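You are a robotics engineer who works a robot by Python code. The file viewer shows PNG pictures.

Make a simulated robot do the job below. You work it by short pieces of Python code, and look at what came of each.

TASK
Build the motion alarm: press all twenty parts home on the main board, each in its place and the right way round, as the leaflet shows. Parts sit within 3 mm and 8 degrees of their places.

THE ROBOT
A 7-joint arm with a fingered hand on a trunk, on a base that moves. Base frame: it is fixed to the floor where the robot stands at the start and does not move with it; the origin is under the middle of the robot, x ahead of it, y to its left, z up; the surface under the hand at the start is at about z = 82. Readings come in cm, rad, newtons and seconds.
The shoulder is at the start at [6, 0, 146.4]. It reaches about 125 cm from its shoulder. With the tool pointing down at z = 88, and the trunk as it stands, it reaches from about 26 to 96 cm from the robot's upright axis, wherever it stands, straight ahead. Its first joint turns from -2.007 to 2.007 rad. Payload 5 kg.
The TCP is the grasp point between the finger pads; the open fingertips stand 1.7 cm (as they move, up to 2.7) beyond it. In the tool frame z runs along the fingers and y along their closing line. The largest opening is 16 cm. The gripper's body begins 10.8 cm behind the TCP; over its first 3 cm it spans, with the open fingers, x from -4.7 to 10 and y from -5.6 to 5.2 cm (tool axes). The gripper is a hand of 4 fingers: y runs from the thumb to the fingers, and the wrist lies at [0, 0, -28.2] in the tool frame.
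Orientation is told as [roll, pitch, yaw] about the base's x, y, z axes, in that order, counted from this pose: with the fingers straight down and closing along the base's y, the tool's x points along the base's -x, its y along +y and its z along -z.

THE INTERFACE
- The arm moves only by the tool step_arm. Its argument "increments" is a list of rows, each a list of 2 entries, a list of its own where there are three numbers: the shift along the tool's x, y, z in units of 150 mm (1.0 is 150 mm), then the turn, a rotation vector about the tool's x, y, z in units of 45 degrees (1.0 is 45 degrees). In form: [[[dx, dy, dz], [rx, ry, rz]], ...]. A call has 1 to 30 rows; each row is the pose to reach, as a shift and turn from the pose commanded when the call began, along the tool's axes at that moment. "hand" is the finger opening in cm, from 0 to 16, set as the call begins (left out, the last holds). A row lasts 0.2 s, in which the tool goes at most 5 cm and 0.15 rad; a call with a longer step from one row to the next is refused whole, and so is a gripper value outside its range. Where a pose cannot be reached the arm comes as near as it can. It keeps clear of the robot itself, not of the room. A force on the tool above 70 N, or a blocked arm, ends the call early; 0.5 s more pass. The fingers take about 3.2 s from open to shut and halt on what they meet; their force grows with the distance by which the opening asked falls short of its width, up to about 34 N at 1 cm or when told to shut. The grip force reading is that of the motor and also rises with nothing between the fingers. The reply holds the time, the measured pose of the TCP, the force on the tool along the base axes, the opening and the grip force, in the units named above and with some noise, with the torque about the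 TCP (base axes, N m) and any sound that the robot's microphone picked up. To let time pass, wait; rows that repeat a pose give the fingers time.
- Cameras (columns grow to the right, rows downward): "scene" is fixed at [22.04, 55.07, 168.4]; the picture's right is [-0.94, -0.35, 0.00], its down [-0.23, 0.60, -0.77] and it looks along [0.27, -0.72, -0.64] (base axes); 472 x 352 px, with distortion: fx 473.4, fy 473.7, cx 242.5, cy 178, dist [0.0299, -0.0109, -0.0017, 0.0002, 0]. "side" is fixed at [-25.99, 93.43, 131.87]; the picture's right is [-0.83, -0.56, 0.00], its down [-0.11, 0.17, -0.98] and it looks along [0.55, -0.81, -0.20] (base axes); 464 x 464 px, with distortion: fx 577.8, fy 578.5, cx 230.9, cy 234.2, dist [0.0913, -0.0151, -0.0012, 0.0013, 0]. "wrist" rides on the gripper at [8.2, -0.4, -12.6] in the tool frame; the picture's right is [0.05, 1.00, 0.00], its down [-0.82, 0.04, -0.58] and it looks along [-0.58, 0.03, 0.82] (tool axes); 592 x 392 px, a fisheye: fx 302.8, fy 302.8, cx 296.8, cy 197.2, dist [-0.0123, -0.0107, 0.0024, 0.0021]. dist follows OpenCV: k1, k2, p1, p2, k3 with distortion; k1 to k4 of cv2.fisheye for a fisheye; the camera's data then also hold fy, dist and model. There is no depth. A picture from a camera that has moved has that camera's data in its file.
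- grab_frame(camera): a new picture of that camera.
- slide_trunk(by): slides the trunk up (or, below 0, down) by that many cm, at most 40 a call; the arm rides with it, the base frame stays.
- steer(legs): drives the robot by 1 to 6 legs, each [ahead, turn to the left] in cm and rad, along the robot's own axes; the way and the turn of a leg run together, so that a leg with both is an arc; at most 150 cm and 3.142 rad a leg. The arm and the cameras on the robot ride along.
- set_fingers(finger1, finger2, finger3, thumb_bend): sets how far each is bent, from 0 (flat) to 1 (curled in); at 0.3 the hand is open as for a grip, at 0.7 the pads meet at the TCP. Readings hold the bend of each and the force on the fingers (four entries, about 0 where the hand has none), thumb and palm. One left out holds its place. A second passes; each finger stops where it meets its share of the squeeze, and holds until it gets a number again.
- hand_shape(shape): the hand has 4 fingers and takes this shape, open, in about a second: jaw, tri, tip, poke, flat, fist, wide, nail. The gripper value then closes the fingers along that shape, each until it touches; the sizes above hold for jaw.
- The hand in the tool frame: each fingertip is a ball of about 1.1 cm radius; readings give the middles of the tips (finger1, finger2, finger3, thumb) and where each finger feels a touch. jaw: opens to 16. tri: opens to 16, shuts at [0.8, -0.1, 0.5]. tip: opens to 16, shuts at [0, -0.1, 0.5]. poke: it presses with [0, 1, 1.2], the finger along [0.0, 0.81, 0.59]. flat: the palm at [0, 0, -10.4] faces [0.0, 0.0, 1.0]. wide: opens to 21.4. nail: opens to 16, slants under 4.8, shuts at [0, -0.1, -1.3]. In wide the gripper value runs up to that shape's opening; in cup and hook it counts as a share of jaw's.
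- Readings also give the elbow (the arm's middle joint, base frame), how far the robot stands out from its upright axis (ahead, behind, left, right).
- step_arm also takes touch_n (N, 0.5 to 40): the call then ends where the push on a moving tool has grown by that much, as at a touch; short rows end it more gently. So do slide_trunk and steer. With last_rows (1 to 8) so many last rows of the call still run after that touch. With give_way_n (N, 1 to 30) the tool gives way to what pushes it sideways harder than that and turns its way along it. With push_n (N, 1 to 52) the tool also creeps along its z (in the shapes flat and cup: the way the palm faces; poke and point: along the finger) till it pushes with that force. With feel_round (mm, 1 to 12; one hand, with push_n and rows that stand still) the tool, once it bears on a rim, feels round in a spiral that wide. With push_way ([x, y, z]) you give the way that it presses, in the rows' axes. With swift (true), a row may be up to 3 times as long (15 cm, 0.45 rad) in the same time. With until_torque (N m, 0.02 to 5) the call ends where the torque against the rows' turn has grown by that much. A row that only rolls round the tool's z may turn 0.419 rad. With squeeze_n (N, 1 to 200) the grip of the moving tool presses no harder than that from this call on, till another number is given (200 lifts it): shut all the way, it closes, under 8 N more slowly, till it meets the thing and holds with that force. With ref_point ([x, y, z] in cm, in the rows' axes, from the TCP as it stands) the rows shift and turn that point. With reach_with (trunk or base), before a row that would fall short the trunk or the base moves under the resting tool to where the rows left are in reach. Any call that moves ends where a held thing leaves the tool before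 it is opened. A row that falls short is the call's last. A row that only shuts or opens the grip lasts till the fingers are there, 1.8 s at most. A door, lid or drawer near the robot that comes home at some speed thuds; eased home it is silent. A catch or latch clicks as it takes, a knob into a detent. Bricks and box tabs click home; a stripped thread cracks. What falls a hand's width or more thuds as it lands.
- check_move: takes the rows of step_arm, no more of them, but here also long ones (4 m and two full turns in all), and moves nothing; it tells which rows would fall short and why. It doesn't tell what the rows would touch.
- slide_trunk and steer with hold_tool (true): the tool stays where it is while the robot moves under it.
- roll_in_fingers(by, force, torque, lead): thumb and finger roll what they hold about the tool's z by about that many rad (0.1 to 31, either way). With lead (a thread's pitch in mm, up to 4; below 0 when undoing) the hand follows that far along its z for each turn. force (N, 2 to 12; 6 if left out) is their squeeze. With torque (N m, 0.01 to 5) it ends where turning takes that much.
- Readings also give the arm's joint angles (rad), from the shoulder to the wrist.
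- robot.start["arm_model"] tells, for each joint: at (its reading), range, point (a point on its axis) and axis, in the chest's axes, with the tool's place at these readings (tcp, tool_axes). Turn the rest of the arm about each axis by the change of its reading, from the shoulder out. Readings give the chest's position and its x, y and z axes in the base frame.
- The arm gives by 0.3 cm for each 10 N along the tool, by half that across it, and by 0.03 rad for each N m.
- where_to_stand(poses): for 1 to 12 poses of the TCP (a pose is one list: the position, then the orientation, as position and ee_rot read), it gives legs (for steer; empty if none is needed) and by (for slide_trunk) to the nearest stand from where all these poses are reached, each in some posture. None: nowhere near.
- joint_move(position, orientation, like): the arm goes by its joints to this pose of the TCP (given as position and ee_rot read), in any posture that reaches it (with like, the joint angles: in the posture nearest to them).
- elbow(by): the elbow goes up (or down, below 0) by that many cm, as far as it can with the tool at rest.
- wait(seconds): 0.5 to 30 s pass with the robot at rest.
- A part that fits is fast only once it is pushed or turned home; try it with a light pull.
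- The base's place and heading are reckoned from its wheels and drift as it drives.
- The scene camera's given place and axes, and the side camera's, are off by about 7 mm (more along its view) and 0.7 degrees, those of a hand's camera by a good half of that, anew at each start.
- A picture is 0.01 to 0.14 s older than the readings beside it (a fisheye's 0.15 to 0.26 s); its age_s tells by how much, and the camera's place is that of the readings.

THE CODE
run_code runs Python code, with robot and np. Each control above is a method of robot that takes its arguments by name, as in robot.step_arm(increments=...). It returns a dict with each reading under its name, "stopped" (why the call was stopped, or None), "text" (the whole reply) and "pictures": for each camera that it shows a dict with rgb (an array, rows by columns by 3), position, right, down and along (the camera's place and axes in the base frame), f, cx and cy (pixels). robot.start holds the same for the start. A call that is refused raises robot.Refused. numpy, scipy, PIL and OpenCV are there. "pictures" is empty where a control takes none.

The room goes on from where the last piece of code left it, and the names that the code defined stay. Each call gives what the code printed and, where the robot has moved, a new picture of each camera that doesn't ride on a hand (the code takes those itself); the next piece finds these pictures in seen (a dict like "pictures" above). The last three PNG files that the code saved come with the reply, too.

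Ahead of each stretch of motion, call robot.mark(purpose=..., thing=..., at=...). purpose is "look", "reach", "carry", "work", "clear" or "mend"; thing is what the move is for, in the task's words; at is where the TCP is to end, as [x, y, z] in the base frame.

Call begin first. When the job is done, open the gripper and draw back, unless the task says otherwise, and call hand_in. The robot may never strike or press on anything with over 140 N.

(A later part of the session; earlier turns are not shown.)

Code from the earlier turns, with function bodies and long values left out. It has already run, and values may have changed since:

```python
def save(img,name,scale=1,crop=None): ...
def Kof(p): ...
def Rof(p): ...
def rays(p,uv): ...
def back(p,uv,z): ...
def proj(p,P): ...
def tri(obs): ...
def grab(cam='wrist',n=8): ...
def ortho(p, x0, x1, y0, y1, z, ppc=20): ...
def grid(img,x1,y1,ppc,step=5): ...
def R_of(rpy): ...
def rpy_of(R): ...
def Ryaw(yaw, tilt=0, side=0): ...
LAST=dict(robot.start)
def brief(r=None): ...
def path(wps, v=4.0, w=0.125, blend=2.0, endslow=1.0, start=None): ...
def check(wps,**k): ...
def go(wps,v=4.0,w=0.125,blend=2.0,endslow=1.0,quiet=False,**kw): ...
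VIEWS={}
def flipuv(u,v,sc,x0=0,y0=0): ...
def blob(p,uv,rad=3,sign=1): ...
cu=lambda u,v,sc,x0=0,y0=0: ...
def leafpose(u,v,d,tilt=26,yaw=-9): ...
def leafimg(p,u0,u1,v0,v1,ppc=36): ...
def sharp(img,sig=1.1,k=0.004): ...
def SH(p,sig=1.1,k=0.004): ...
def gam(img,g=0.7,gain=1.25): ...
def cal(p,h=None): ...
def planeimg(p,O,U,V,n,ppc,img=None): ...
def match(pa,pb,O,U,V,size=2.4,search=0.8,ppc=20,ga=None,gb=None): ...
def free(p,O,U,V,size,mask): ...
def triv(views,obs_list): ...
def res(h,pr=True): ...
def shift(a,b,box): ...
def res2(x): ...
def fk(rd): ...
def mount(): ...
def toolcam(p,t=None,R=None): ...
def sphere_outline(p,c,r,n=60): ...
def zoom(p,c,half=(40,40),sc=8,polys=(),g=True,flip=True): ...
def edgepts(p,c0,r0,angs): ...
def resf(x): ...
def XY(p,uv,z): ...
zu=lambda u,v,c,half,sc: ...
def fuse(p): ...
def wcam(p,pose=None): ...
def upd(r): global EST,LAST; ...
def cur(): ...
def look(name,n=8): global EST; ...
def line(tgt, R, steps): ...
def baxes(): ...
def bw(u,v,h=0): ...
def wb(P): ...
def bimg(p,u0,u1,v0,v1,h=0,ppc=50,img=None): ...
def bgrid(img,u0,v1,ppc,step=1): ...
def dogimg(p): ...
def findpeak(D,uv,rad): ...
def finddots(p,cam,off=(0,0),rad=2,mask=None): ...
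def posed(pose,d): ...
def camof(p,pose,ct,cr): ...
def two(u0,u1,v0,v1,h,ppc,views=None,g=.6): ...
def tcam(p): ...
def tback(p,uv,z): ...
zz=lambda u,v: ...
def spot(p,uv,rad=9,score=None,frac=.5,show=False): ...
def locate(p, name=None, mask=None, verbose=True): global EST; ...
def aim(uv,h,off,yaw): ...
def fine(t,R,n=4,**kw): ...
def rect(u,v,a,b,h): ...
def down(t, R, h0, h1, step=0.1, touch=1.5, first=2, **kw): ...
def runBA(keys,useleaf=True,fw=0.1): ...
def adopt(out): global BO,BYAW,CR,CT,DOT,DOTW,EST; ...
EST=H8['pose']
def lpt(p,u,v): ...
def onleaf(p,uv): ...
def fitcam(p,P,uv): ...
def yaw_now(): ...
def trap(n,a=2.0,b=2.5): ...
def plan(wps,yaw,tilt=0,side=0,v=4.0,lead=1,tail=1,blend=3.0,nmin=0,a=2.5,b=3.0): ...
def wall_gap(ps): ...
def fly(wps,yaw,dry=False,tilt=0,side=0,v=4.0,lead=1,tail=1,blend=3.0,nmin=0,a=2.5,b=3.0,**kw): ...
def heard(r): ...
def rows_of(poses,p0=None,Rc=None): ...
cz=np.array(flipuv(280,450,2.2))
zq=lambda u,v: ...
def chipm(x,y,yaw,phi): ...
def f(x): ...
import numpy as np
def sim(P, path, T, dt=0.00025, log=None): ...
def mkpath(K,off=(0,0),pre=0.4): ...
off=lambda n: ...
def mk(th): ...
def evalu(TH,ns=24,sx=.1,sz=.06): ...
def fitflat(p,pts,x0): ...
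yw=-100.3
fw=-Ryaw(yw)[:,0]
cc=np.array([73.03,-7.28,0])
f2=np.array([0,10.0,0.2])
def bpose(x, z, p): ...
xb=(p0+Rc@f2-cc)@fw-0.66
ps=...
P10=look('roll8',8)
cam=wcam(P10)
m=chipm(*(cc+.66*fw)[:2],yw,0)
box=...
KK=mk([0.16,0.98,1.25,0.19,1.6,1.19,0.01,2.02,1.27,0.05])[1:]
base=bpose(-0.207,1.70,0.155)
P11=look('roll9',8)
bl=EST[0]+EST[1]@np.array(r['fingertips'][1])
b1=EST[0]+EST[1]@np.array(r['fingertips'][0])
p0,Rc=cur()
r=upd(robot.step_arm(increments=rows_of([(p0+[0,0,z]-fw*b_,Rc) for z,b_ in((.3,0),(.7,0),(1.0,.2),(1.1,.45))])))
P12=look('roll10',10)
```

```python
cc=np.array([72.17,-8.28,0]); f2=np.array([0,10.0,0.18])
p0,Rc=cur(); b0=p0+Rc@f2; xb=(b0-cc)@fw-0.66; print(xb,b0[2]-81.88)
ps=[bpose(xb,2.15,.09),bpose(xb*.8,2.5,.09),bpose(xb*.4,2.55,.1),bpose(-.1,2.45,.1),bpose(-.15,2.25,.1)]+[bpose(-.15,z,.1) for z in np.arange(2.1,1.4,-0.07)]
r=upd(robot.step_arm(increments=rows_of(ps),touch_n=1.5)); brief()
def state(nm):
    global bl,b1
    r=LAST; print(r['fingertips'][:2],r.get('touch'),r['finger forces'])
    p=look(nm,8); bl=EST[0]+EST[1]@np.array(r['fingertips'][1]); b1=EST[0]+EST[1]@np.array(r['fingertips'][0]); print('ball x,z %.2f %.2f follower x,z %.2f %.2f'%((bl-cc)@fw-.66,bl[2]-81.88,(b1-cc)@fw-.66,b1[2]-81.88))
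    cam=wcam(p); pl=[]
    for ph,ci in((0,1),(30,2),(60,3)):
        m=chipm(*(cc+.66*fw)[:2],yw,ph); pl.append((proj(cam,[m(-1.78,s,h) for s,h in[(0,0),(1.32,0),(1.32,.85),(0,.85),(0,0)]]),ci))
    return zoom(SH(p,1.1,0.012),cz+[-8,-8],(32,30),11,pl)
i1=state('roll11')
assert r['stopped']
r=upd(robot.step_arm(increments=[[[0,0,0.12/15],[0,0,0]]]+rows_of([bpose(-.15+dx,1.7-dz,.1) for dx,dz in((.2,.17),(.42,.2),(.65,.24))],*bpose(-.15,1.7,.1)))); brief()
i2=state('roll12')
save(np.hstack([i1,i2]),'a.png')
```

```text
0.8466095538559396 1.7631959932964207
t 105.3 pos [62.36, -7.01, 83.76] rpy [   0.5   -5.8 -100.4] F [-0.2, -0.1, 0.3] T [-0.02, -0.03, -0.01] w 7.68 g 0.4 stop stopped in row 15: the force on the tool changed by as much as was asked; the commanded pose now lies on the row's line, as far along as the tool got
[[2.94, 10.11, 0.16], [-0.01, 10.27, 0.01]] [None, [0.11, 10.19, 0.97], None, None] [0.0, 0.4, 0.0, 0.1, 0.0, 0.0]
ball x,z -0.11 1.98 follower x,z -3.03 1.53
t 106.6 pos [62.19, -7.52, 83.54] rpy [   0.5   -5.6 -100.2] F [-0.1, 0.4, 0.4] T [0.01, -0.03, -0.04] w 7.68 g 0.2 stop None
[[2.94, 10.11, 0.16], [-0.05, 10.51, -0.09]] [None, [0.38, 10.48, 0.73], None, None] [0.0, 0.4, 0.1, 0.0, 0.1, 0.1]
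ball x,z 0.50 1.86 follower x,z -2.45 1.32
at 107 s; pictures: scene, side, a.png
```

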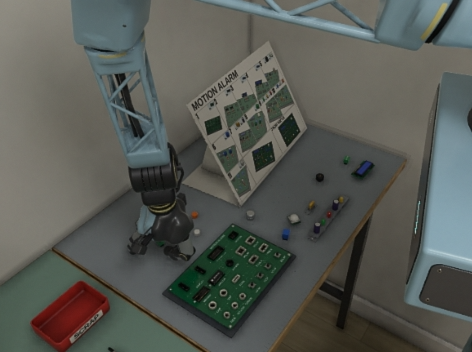

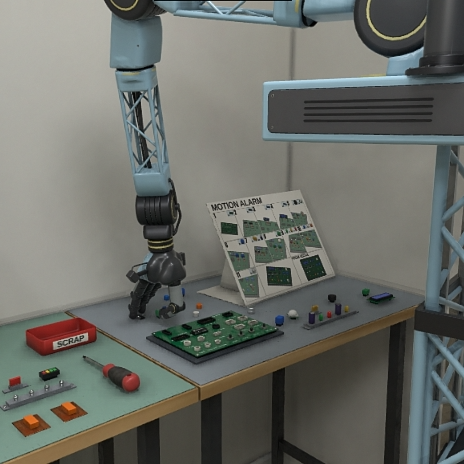

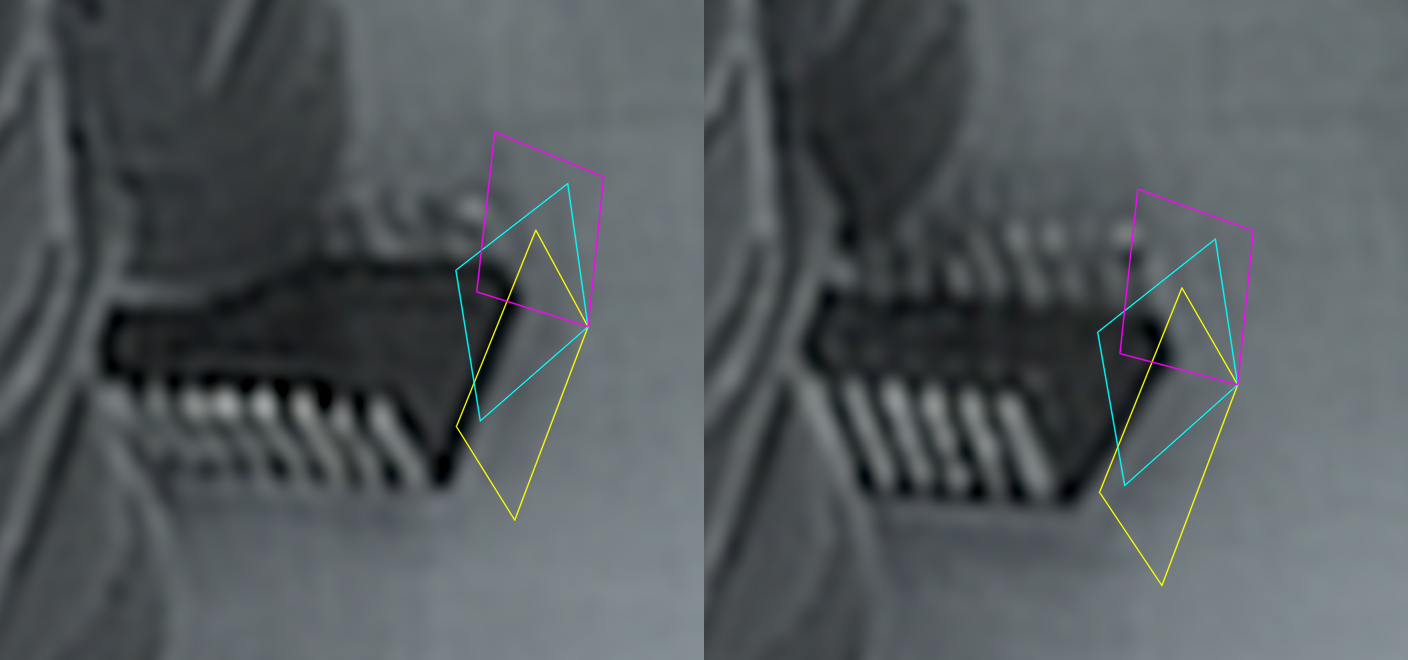

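```python
SIDE=-11
def bpose(x,z,p):
    R=Ryaw(yw,np.degrees(p),SIDE); return cc+(0.66+x)*fw+[0,0,81.88+z]-R@f2,R
f2=np.array([0,9.02,0.6]); cc=np.array([72.3,-8.4,0])
p0,Rc=cur(); t,R=bpose(-0.3,3.3,0.12); print(t)
r=go([(p0+[0,0,1.2],Rc),(t,R)],v=1.2,w=0.06,blend=0.8)
r=upd(robot.hand_shape(shape='tri')); brief(); print(r['fingertips'],(cur()[0]+np.array(r['fingertips'])@cur()[1].T).round(1))
P13=look('roll13',10)
save(gam(SH(P13,1.1,0.012)['rgb'][::-1,::-1],.8,1.1),'a.png',2.2)
save(grid(gam(ortho(wcam(SH(P13,1.1,.01)),69,76,-12,-5,82.3,110),.7,1.2),76,-5,110,1),'b.png')
```

```text
[63.6861275  -6.91941699 87.47346087]
t 108.5 pos [63.65, -6.84, 87.24] rpy [ -11.1   -6.9 -100.2] F [0.1, 0.0, -0.4] T [0.03, 0.0, -0.04] w 7.69 g 0.1 stop None
t 109.4 pos [63.66, -6.85, 87.24] rpy [ -11.2   -6.9 -100. ] F [0.2, 1.0, 0.6] T [0.03, 0.01, 0.0] w 16.01 g 0.1 stop None
[[2.96, 9.11, 0.63], [0.05, 9.08, 0.62], [-3.02, 12.46, -1.51], [-0.03, -8.15, 0.97]] [[ 72.8  -5.8  84.5]
 [ 72.3  -8.6  84.9]
 [ 75.4 -12.1  86.7]
 [ 55.6  -5.4  87.9]]
at 109 s; pictures: scene, side, a.png, b.png
```

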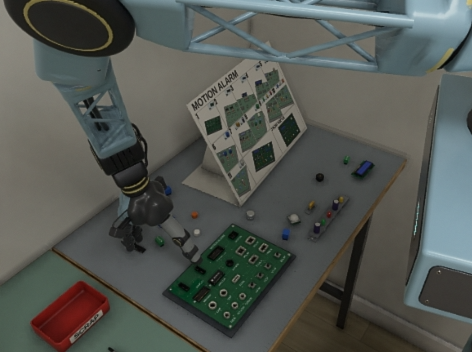

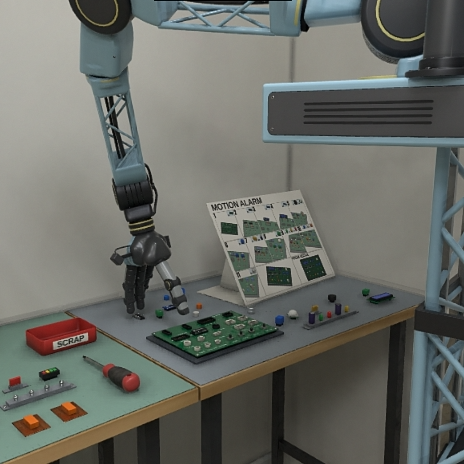

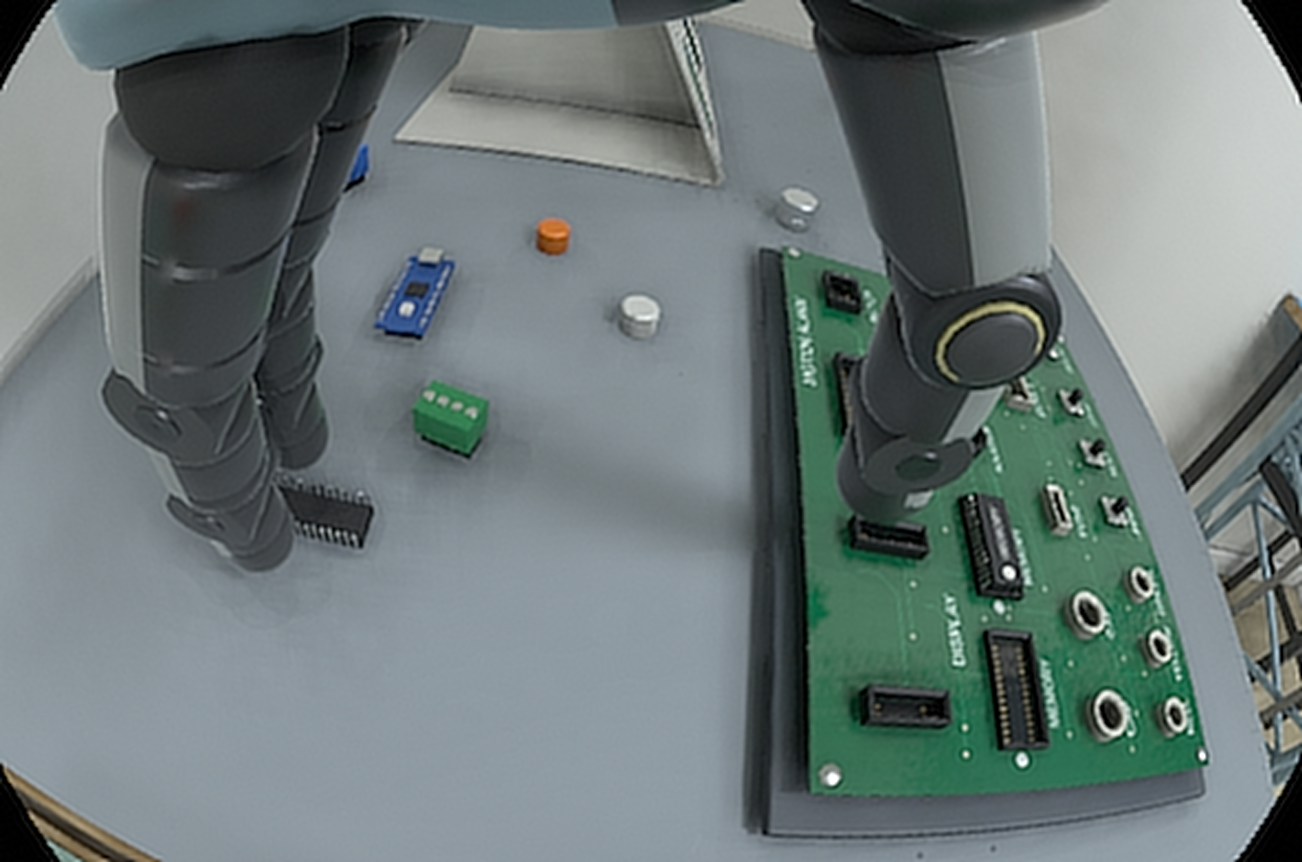

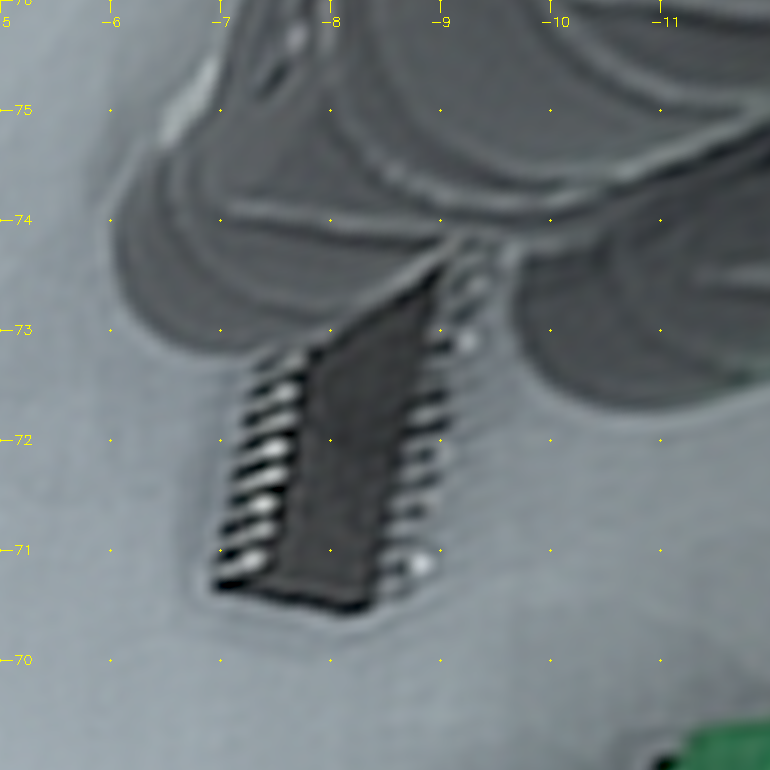

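```python
SIDE=-14; yw=-101; fw=-Ryaw(yw)[:,0]; cc=np.array([72.35,-8.08,0]); f2=np.array([0,9.06,0.61]); cz=np.array(flipuv(310,490,2.2))
ps=[bpose(-.2,2.8,.11),bpose(-.17,2.5,.1),bpose(-.15,2.25,.1)]+[bpose(-.15,z,.1) for z in np.arange(2.1,1.4,-0.07)]
r=upd(robot.step_arm(increments=rows_of(ps),touch_n=1.5)); brief()
i1=state('roll14')
assert r['stopped']
xa=(bl-cc)@fw-.66
r=upd(robot.step_arm(increments=rows_of([bpose(-.15+dx,1.7-dz,.1) for dx,dz in((.1,.1),(.3,.1),(.5,.11),(.7,.15))],*bpose(-.15,1.7,.1)))); brief()
i2=state('roll15')
save(np.hstack([i1,i2]),'a.png')
```

```text
t 111.9 pos [63.83, -6.53, 86.68] rpy [ -14.    -6.  -101.2] F [0.3, -0.1, 1.8] T [0.0, -0.1, 0.0] w 15.94 g 0.2 stop stopped in row 10: the force on the tool changed by as much as was asked; the commanded pose now lies on the row's line, as far along as the tool got
[[2.96, 9.12, 0.65], [0.05, 9.08, 0.62]] [None, [0.57, 10.0, 1.41], None, None] [0.1, 1.0, 0.0, 0.0, 0.1, 0.0]
ball x,z -0.20 2.00 follower x,z -3.09 1.66
t 113.1 pos [63.87, -7.34, 86.57] rpy [ -13.7   -5.8 -101. ] F [0.3, 1.4, 3.5] T [0.05, -0.31, 0.08] w 15.93 g 0.1 stop None
[[2.96, 9.12, 0.65], [0.05, 9.08, 0.62]] [None, [0.56, 10.08, 1.36], None, None] [0.0, 3.4, 0.0, 0.0, 0.0, 0.0]
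ball x,z 0.48 1.93 follower x,z -2.41 1.59
at 113 s; pictures: scene, side, a.png
```

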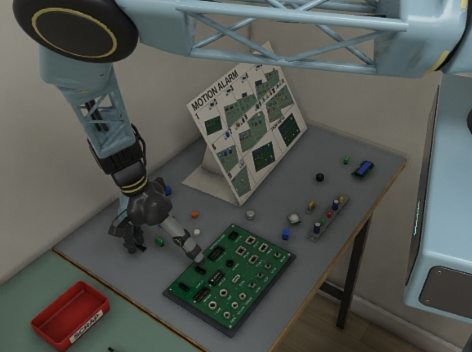

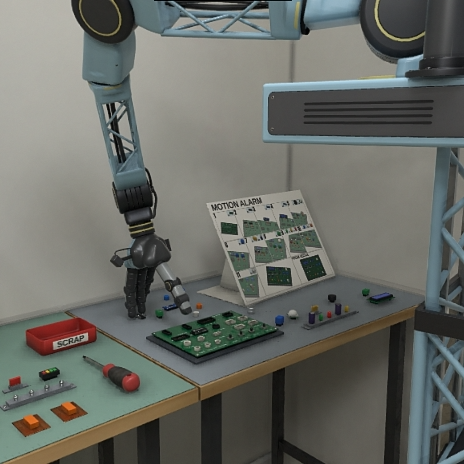

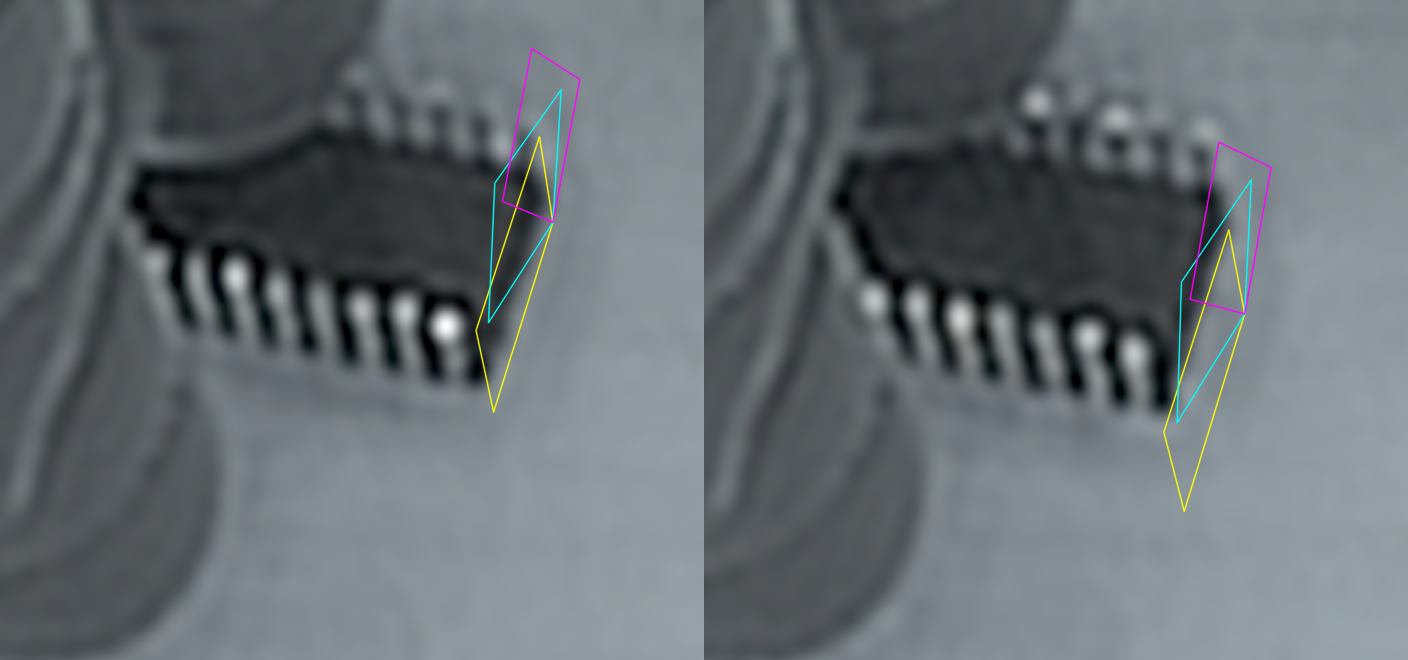

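```python
cc=cc+0.55*fw
p0,Rc=cur()
r=go([(p0+[0,0,1.3],Rc)],v=0.8)
r=upd(robot.hand_shape(shape='wide')); brief(); print(r['fingertips'])
f2=np.array(r['fingertips'][1])*[0,1,1]; SIDE=-8.5
t,R=bpose(-0.2,3.0,0.1); print(t,cur()[0])
r=go([(t,R)],v=1.0,w=0.04); print(r['fingertips'],(cur()[0]+np.array(r['fingertips'])@cur()[1].T).round(1))
P14=look('roll16',10)
save(gam(SH(P14,1.1,0.012)['rgb'][::-1,::-1],.8,1.1),'a.png',2.2)
save(grid(gam(ortho(wcam(SH(P14,1.1,.01)),69,76,-12,-5,82.3,110),.7,1.2),76,-5,110,1),'b.png')
```

```text
t 114.2 pos [63.76, -7.38, 87.88] rpy [ -14.    -6.1 -101. ] F [0.0, 0.5, -0.7] T [-0.02, 0.0, 0.01] w 15.9 g 0.0 stop None
t 115.1 pos [63.79, -7.38, 87.87] rpy [ -14.2   -6.1 -101. ] F [-0.5, 0.1, 0.6] T [-0.02, -0.02, -0.02] w 21.23 g 0.1 stop None
[[3.04, 11.73, -0.99], [0.05, 11.79, -1.14], [-2.93, 11.69, -1.13], [-0.06, -11.76, -1.47]]
[60.55733412 -6.75407529 85.49212146] [63.79 -7.38 87.87]
t 116.9 pos [60.5, -6.67, 85.32] rpy [  -8.7   -5.3 -101. ] F [-0.2, -0.2, -0.9] T [0.0, 0.03, -0.03] w 21.3 g 0.0 stop None
[[3.01, 11.77, -1.08], [0.01, 11.76, -1.25], [-3.02, 11.87, -1.15], [0.03, -11.99, -1.6]] [[ 72.6  -6.   84.3]
 [ 72.1  -9.   84.8]
 [ 71.6 -12.   85. ]
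 [ 49.2  -4.1  88.7]]
at 117 s; pictures: scene, side, a.png, b.png
```

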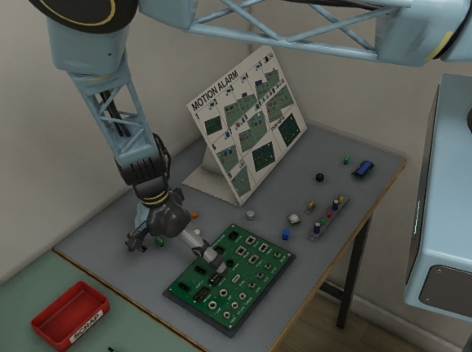

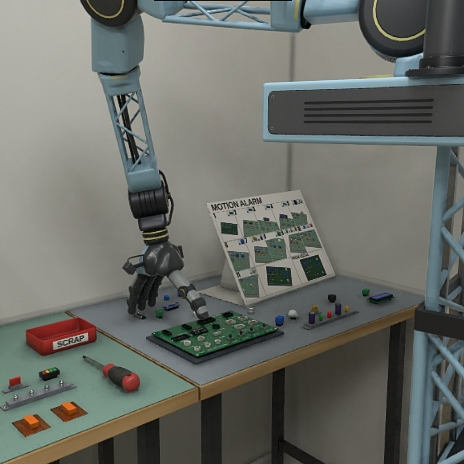

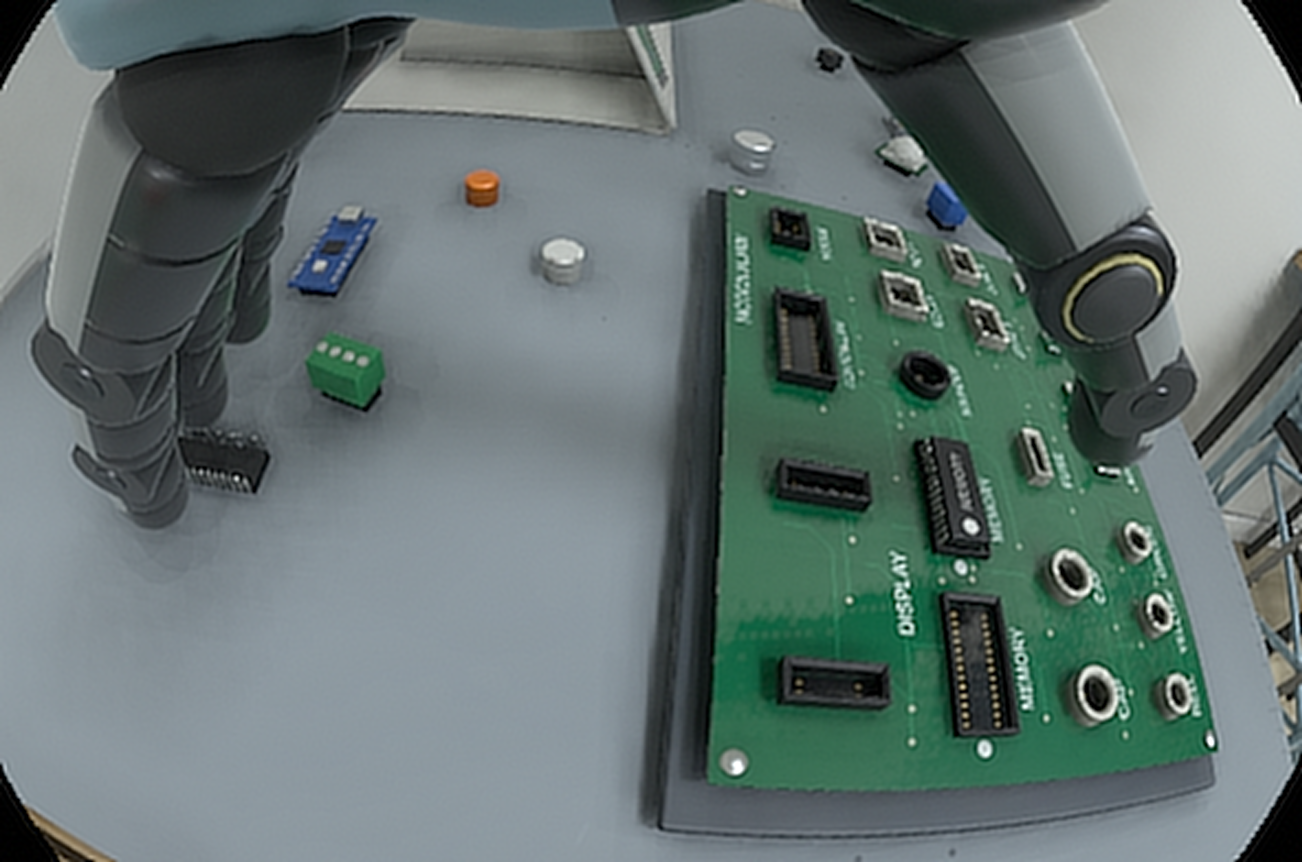

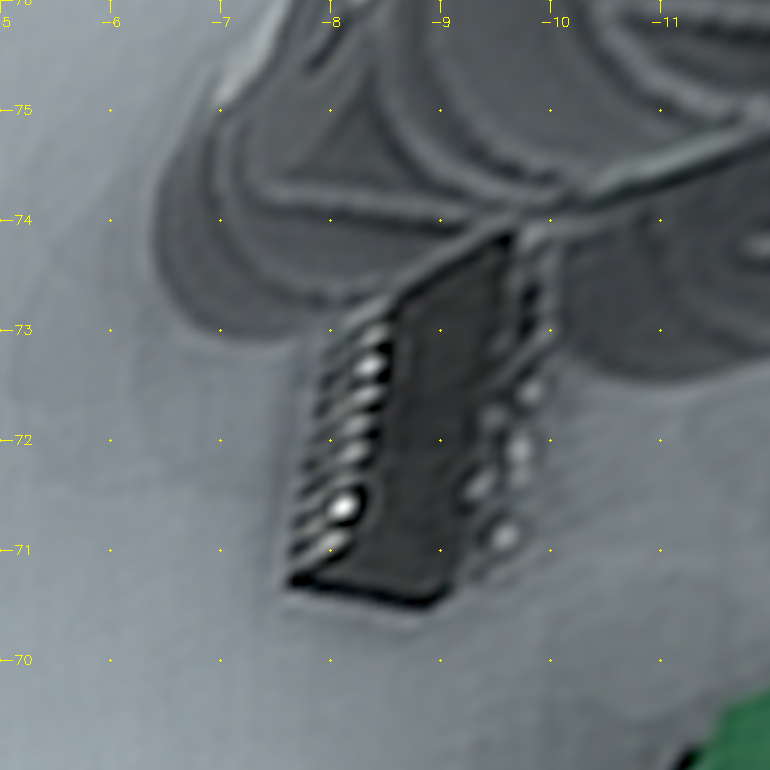

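```python
import inspect
print(cur())
```

```text
(array([60.49026928, -6.78215156, 85.42379406]), array([[ 0.19178621,  0.96761815, -0.16411329],
       [ 0.97706462, -0.2040097 , -0.06103084],
       [-0.09253525, -0.14864441, -0.98455171]]))
at 117 s; pictures: none, as the robot has not moved
```

```python
print(cc,fw,yw,SIDE,f2,cz)
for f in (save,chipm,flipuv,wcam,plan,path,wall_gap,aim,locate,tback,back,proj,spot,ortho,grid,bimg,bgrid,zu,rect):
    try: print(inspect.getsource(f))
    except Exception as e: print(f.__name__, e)
print(LAST['text'])
p=look('w0',8)
save(np.ascontiguousarray(gam(SH(p,1.0,0.02)['rgb'],.7,1.15)[::-1,::-1]),'a.png',2)
s=grab('scene',12); save(SH(s,1.0,0.02)['rgb'],'b.png',3)
```

```text
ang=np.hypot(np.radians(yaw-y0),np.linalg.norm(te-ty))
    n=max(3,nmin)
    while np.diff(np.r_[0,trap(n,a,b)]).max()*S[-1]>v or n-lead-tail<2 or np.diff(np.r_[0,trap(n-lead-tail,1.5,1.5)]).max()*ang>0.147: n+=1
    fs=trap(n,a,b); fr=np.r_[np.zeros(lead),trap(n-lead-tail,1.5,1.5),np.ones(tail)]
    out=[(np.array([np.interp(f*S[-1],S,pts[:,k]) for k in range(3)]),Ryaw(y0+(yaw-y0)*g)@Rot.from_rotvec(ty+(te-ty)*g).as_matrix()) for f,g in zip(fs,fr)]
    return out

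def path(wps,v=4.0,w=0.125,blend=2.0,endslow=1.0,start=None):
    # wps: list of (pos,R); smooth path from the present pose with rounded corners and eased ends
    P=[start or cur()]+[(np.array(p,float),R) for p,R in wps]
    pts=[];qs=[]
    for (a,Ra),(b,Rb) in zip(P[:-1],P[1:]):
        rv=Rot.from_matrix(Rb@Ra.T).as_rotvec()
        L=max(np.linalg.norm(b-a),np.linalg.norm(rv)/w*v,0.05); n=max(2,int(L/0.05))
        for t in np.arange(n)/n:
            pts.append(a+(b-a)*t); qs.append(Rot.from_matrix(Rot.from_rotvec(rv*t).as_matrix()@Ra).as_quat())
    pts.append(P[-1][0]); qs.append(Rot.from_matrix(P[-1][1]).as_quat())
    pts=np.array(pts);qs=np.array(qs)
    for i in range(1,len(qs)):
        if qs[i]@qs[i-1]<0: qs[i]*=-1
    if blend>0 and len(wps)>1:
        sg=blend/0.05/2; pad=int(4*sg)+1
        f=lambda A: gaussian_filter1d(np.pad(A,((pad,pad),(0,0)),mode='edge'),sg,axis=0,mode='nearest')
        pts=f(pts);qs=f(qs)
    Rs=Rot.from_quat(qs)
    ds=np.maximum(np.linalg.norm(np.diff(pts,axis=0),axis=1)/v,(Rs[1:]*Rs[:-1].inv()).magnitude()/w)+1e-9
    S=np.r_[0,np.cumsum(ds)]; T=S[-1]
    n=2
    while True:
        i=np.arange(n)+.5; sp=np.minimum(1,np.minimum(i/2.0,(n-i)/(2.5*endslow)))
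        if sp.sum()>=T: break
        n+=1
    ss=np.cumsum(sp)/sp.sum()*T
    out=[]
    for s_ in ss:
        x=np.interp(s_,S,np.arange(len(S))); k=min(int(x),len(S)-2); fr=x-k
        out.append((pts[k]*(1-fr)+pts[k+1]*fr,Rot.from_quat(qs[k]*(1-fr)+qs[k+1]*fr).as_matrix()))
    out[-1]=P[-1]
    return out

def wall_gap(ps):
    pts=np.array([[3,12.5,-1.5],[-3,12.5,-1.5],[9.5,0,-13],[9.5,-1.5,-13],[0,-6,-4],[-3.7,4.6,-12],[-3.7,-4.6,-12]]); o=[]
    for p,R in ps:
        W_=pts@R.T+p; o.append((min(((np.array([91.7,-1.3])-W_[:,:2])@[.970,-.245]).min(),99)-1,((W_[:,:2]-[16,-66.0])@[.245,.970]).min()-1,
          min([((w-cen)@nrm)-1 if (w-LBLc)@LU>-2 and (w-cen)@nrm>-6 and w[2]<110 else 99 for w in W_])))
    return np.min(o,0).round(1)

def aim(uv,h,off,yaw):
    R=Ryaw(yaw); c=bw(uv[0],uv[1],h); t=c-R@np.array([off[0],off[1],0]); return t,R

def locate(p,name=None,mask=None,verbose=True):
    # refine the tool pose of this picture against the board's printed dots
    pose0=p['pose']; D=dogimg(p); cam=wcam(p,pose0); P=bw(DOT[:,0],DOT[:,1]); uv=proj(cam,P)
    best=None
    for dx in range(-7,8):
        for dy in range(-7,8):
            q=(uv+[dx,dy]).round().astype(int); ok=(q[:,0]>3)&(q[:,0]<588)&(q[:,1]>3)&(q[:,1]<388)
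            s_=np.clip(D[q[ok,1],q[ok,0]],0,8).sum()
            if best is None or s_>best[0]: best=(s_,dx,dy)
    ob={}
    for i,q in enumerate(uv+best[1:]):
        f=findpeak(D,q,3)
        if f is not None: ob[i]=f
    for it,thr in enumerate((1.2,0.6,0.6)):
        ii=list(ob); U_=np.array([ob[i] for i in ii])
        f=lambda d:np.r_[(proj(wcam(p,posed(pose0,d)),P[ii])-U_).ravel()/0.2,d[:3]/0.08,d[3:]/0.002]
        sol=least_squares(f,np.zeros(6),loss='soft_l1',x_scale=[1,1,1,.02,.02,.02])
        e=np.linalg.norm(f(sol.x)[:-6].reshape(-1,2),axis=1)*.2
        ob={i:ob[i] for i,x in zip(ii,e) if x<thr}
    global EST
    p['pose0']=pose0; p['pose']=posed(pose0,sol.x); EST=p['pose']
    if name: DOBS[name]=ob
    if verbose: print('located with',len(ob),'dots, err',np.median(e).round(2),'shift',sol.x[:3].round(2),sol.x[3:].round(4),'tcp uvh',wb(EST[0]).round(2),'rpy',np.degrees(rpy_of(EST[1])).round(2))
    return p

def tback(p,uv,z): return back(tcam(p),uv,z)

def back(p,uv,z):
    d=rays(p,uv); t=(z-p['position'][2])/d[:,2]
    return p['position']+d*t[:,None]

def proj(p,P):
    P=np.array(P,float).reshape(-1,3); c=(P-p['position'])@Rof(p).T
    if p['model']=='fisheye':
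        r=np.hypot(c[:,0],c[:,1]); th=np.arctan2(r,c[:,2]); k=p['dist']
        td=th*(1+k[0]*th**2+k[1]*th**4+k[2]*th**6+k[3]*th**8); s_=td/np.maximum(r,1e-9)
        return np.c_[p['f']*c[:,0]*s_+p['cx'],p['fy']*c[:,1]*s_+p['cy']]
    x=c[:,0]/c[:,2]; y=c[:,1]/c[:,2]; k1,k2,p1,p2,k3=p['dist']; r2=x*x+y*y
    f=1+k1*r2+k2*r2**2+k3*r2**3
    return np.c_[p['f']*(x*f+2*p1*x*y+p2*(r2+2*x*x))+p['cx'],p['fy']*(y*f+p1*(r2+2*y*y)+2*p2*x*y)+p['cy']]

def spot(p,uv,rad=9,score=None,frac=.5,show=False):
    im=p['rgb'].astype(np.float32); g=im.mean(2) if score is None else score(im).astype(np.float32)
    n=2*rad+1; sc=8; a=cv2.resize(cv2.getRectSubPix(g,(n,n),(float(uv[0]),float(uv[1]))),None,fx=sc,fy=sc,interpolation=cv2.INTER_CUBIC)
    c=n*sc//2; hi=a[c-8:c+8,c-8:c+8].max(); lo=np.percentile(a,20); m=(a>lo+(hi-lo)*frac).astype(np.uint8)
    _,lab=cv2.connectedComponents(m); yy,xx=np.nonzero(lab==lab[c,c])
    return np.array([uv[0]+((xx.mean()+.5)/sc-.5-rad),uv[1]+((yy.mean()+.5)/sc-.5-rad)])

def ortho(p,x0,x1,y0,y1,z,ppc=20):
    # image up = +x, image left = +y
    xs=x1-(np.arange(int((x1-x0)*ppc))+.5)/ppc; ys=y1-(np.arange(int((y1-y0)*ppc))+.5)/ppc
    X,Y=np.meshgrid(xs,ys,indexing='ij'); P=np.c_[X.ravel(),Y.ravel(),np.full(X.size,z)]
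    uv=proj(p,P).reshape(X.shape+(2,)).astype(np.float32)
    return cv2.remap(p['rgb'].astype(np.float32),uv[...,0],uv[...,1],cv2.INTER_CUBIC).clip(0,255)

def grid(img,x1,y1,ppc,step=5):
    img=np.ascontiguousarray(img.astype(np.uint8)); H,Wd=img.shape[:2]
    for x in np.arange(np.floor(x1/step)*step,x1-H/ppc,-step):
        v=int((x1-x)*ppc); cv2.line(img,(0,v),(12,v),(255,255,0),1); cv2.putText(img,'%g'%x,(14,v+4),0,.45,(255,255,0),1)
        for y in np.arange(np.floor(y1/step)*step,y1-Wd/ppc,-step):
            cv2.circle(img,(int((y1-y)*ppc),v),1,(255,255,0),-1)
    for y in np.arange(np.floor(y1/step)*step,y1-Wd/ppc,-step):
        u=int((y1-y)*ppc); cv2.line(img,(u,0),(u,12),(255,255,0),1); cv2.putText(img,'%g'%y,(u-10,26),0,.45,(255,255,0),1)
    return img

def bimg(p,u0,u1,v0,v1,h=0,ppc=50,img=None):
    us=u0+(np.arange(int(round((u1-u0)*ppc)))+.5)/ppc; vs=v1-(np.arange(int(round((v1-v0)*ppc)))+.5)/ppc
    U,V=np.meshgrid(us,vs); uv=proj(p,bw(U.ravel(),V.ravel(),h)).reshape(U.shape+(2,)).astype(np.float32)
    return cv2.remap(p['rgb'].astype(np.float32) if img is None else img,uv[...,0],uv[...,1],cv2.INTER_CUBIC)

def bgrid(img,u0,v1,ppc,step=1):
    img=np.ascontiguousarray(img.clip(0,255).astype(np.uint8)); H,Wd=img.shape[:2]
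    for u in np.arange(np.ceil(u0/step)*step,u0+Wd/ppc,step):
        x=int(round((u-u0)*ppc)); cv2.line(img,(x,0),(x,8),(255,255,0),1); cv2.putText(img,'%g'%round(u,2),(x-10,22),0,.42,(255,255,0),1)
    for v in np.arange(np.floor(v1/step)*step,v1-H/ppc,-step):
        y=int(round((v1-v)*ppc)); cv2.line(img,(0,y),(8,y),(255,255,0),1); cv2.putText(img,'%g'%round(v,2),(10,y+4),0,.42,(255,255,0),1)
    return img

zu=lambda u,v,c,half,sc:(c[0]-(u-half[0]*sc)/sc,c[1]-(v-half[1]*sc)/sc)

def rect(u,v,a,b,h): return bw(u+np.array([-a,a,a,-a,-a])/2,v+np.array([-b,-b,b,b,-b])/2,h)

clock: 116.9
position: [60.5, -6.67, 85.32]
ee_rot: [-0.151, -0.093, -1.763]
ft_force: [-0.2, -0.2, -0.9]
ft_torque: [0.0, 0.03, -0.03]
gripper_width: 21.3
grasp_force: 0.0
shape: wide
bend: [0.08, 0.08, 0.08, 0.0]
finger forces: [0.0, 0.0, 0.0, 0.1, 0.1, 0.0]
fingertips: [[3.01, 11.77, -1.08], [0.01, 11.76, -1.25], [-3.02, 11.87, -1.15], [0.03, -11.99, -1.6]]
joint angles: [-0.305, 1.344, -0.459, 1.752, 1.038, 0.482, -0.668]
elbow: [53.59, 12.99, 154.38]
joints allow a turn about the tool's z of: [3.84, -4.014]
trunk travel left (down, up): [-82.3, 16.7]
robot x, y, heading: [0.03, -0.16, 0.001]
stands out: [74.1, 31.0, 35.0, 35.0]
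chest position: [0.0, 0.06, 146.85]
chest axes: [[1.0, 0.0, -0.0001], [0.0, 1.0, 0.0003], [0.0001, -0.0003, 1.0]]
at 117 s; pictures: a.png, b.png
```

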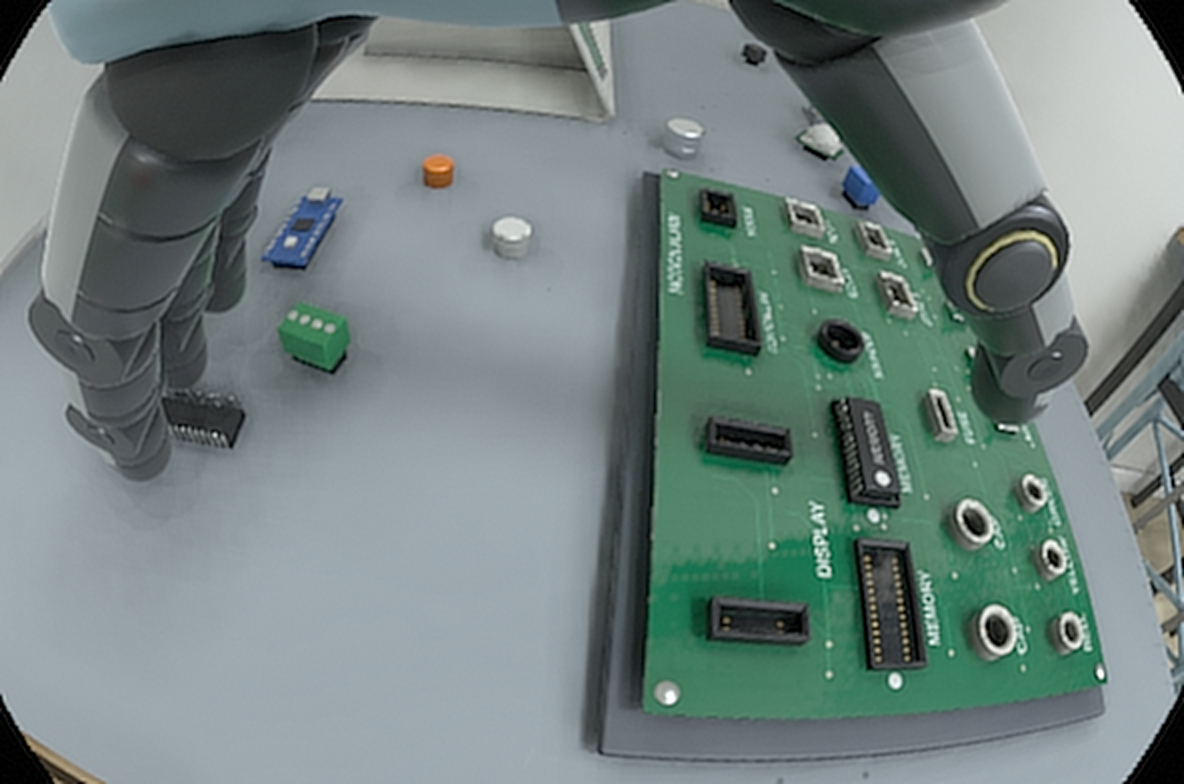

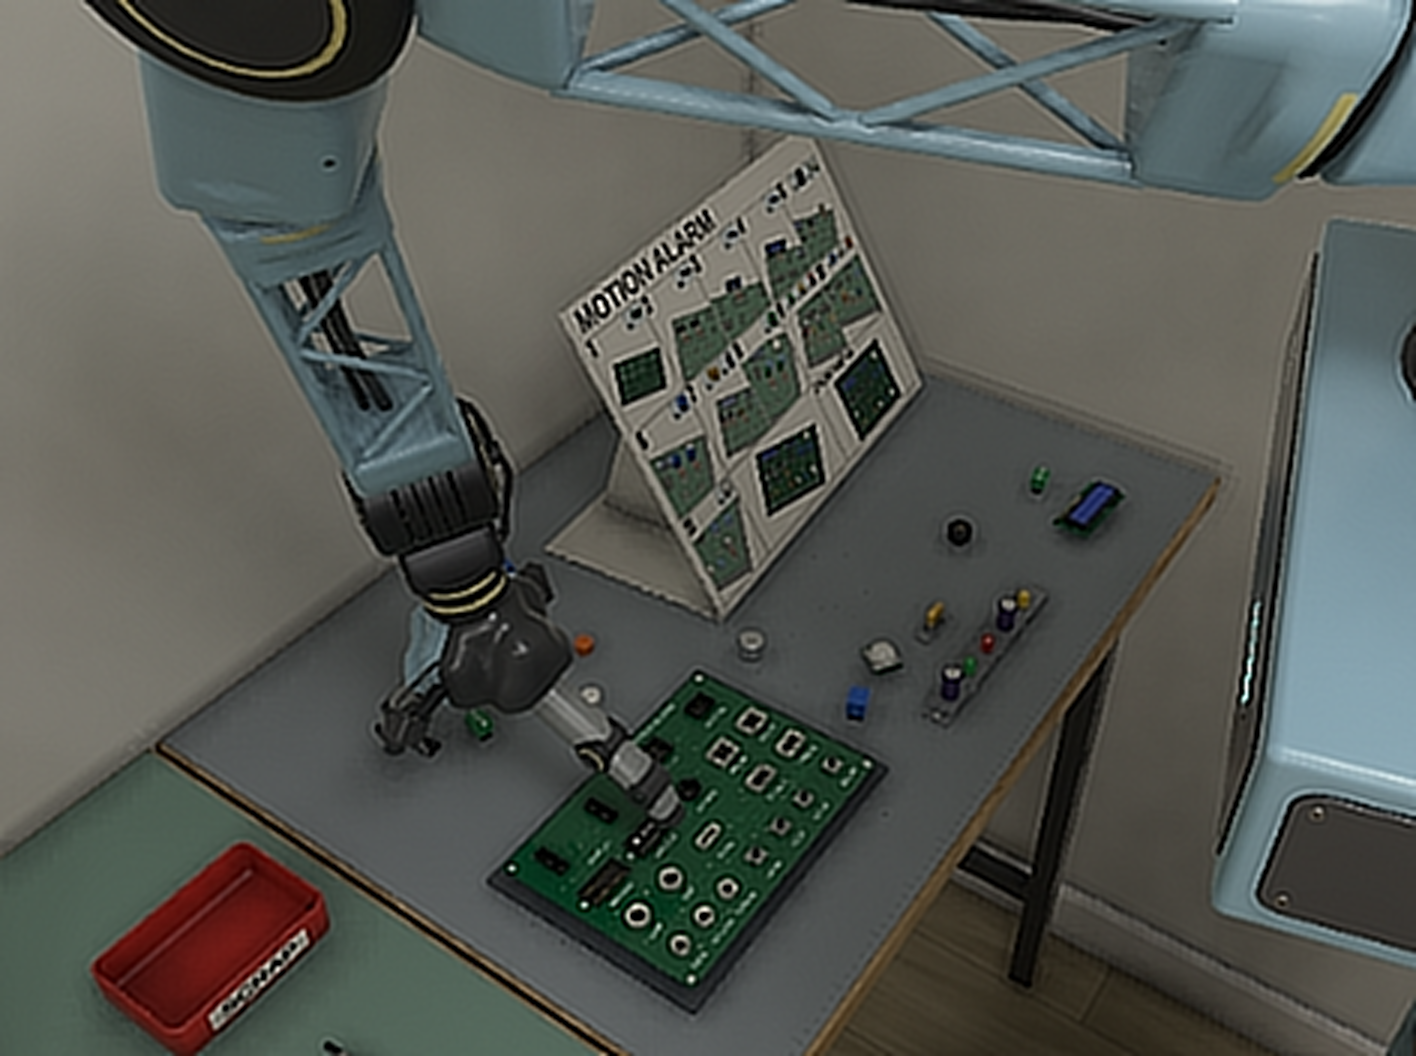

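```python
print(cc,fw,f2)
cc=np.array([72.35,-8.85,0.]); cz=np.array(flipuv(220,450,2.2))
print(cz)
im=state('w1'); save(im,'a.png',1)
p=VIEWS['w1']; cz2=np.array(flipuv(200,415,2.0)); print(cz2)
cam=wcam(p); m=chipm(*(cc+.66*fw)[:2],yw,0)
pl=[(proj(cam,[m(l,s,h) for l,s in[(-1.78,0),(1.78,0),(1.78,1.32),(-1.78,1.32),(-1.78,0)]]),ci) for h,ci in((0,1),(.85,2))]
save(zoom(SH(p,1.1,0.012),cz2,(36,30),12,pl),'b.png',1)
save(zoom(SH(p,1.1,0.012),cz2,(36,30),12,[]),'c.png',1)
```

```text
[72.24505505 -8.61989495  0.        ] [-0.190809   -0.98162718 -0.        ] [ 0.   11.79 -1.14]
[491.27272727 186.72727273]
[[3.01, 11.77, -1.08], [0.01, 11.76, -1.25]] None [0.0, 0.0, 0.0, 0.1, 0.1, 0.0]
ball x,z -0.37 3.03 follower x,z -3.34 2.58
[491.25 183.75]
at 117 s; pictures: a.png, b.png, c.png
```

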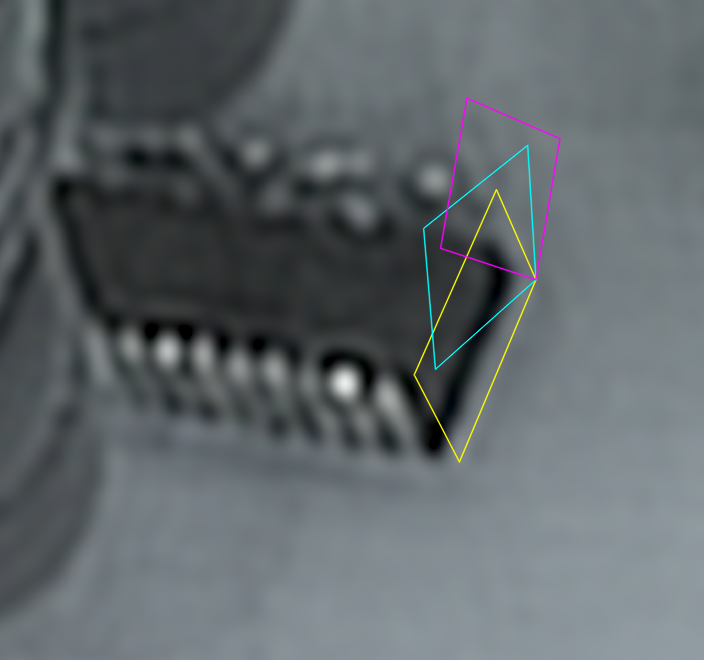

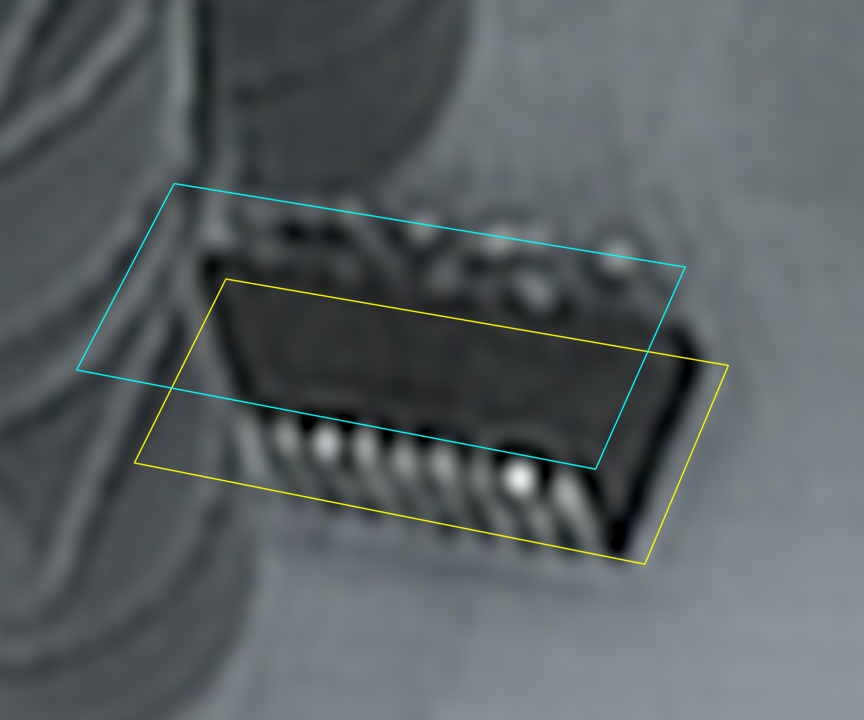

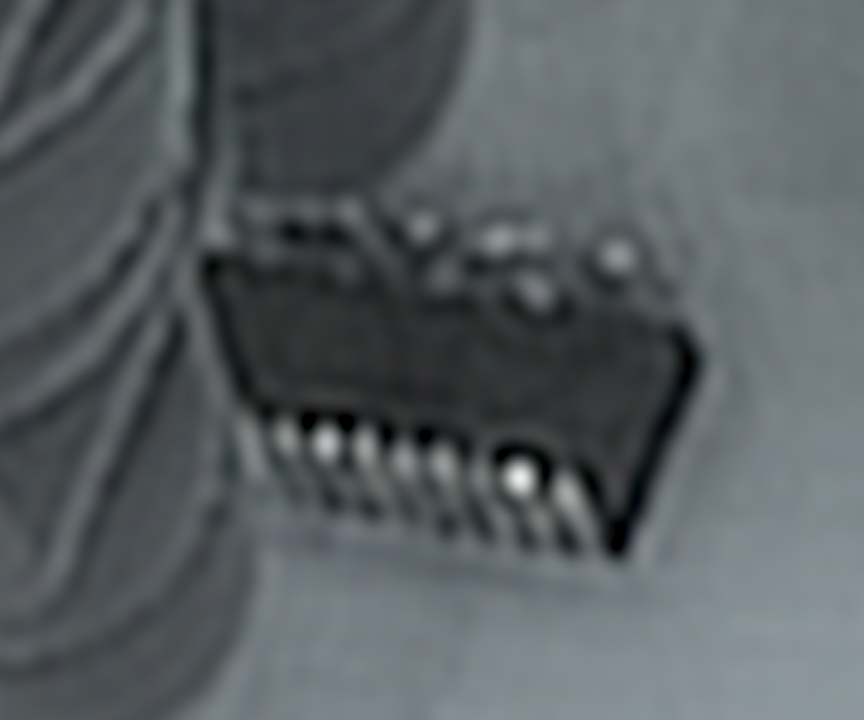

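```python
cc=np.array([72.40,-8.85,0.])
t,R=bpose(-0.17,1.85,0.13); print(t)
robot.mark(purpose='mend',thing='memory chip (lying legs up)',at=[float(x) for x in t])
# check heights of the other tips
for q in LAST['fingertips']: print((t+R@np.array(q)-[0,0,81.88]).round(2))
t0,R=bpose(-0.17,2.25,0.13)
r=down(t0,R,t0[2],t0[2]-0.75,step=0.06,touch=1.2,first=4)
save(state('w2'),'a.png',1)
```

```text
[60.71005294 -6.99563274 84.34000379]
[72.85 -6.4   1.4 ]
[72.3  -9.3   1.96]
[ 71.81 -12.29   2.24]
[49.39 -4.32  5.78]
t 120.3 pos [60.88, -6.79, 84.26] rpy [  -8.2   -7.6 -101.2] F [0.0, 0.3, 1.3] T [-0.03, -0.09, 0.01] w 21.31 g 0.0 stop stopped in row 14: the force on the tool changed by as much as was asked; the commanded pose now lies on the row's line, as far along as the tool got
[0.0, 1.0, 0.1, 0.0, 0.0, 0.0] [None, [0.19, 12.0, -0.3], None, None] ["joints allow a turn about the tool's z of: [3.665, -4.014]", 'trunk travel left (down, up): [-82.4, 16.6]', "stopped in row 14: the force on the tool changed by as much as was asked; the commanded pose now lies on the row's line, as far along as the tool got"]
[[3.01, 11.77, -1.08], [0.02, 11.85, -1.17]] [None, [0.19, 12.0, -0.3], None, None] [0.0, 1.0, 0.1, 0.0, 0.0, 0.0]
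ball x,z -0.34 1.85 follower x,z -3.30 1.38
at 120 s; pictures: scene, side, a.png
```

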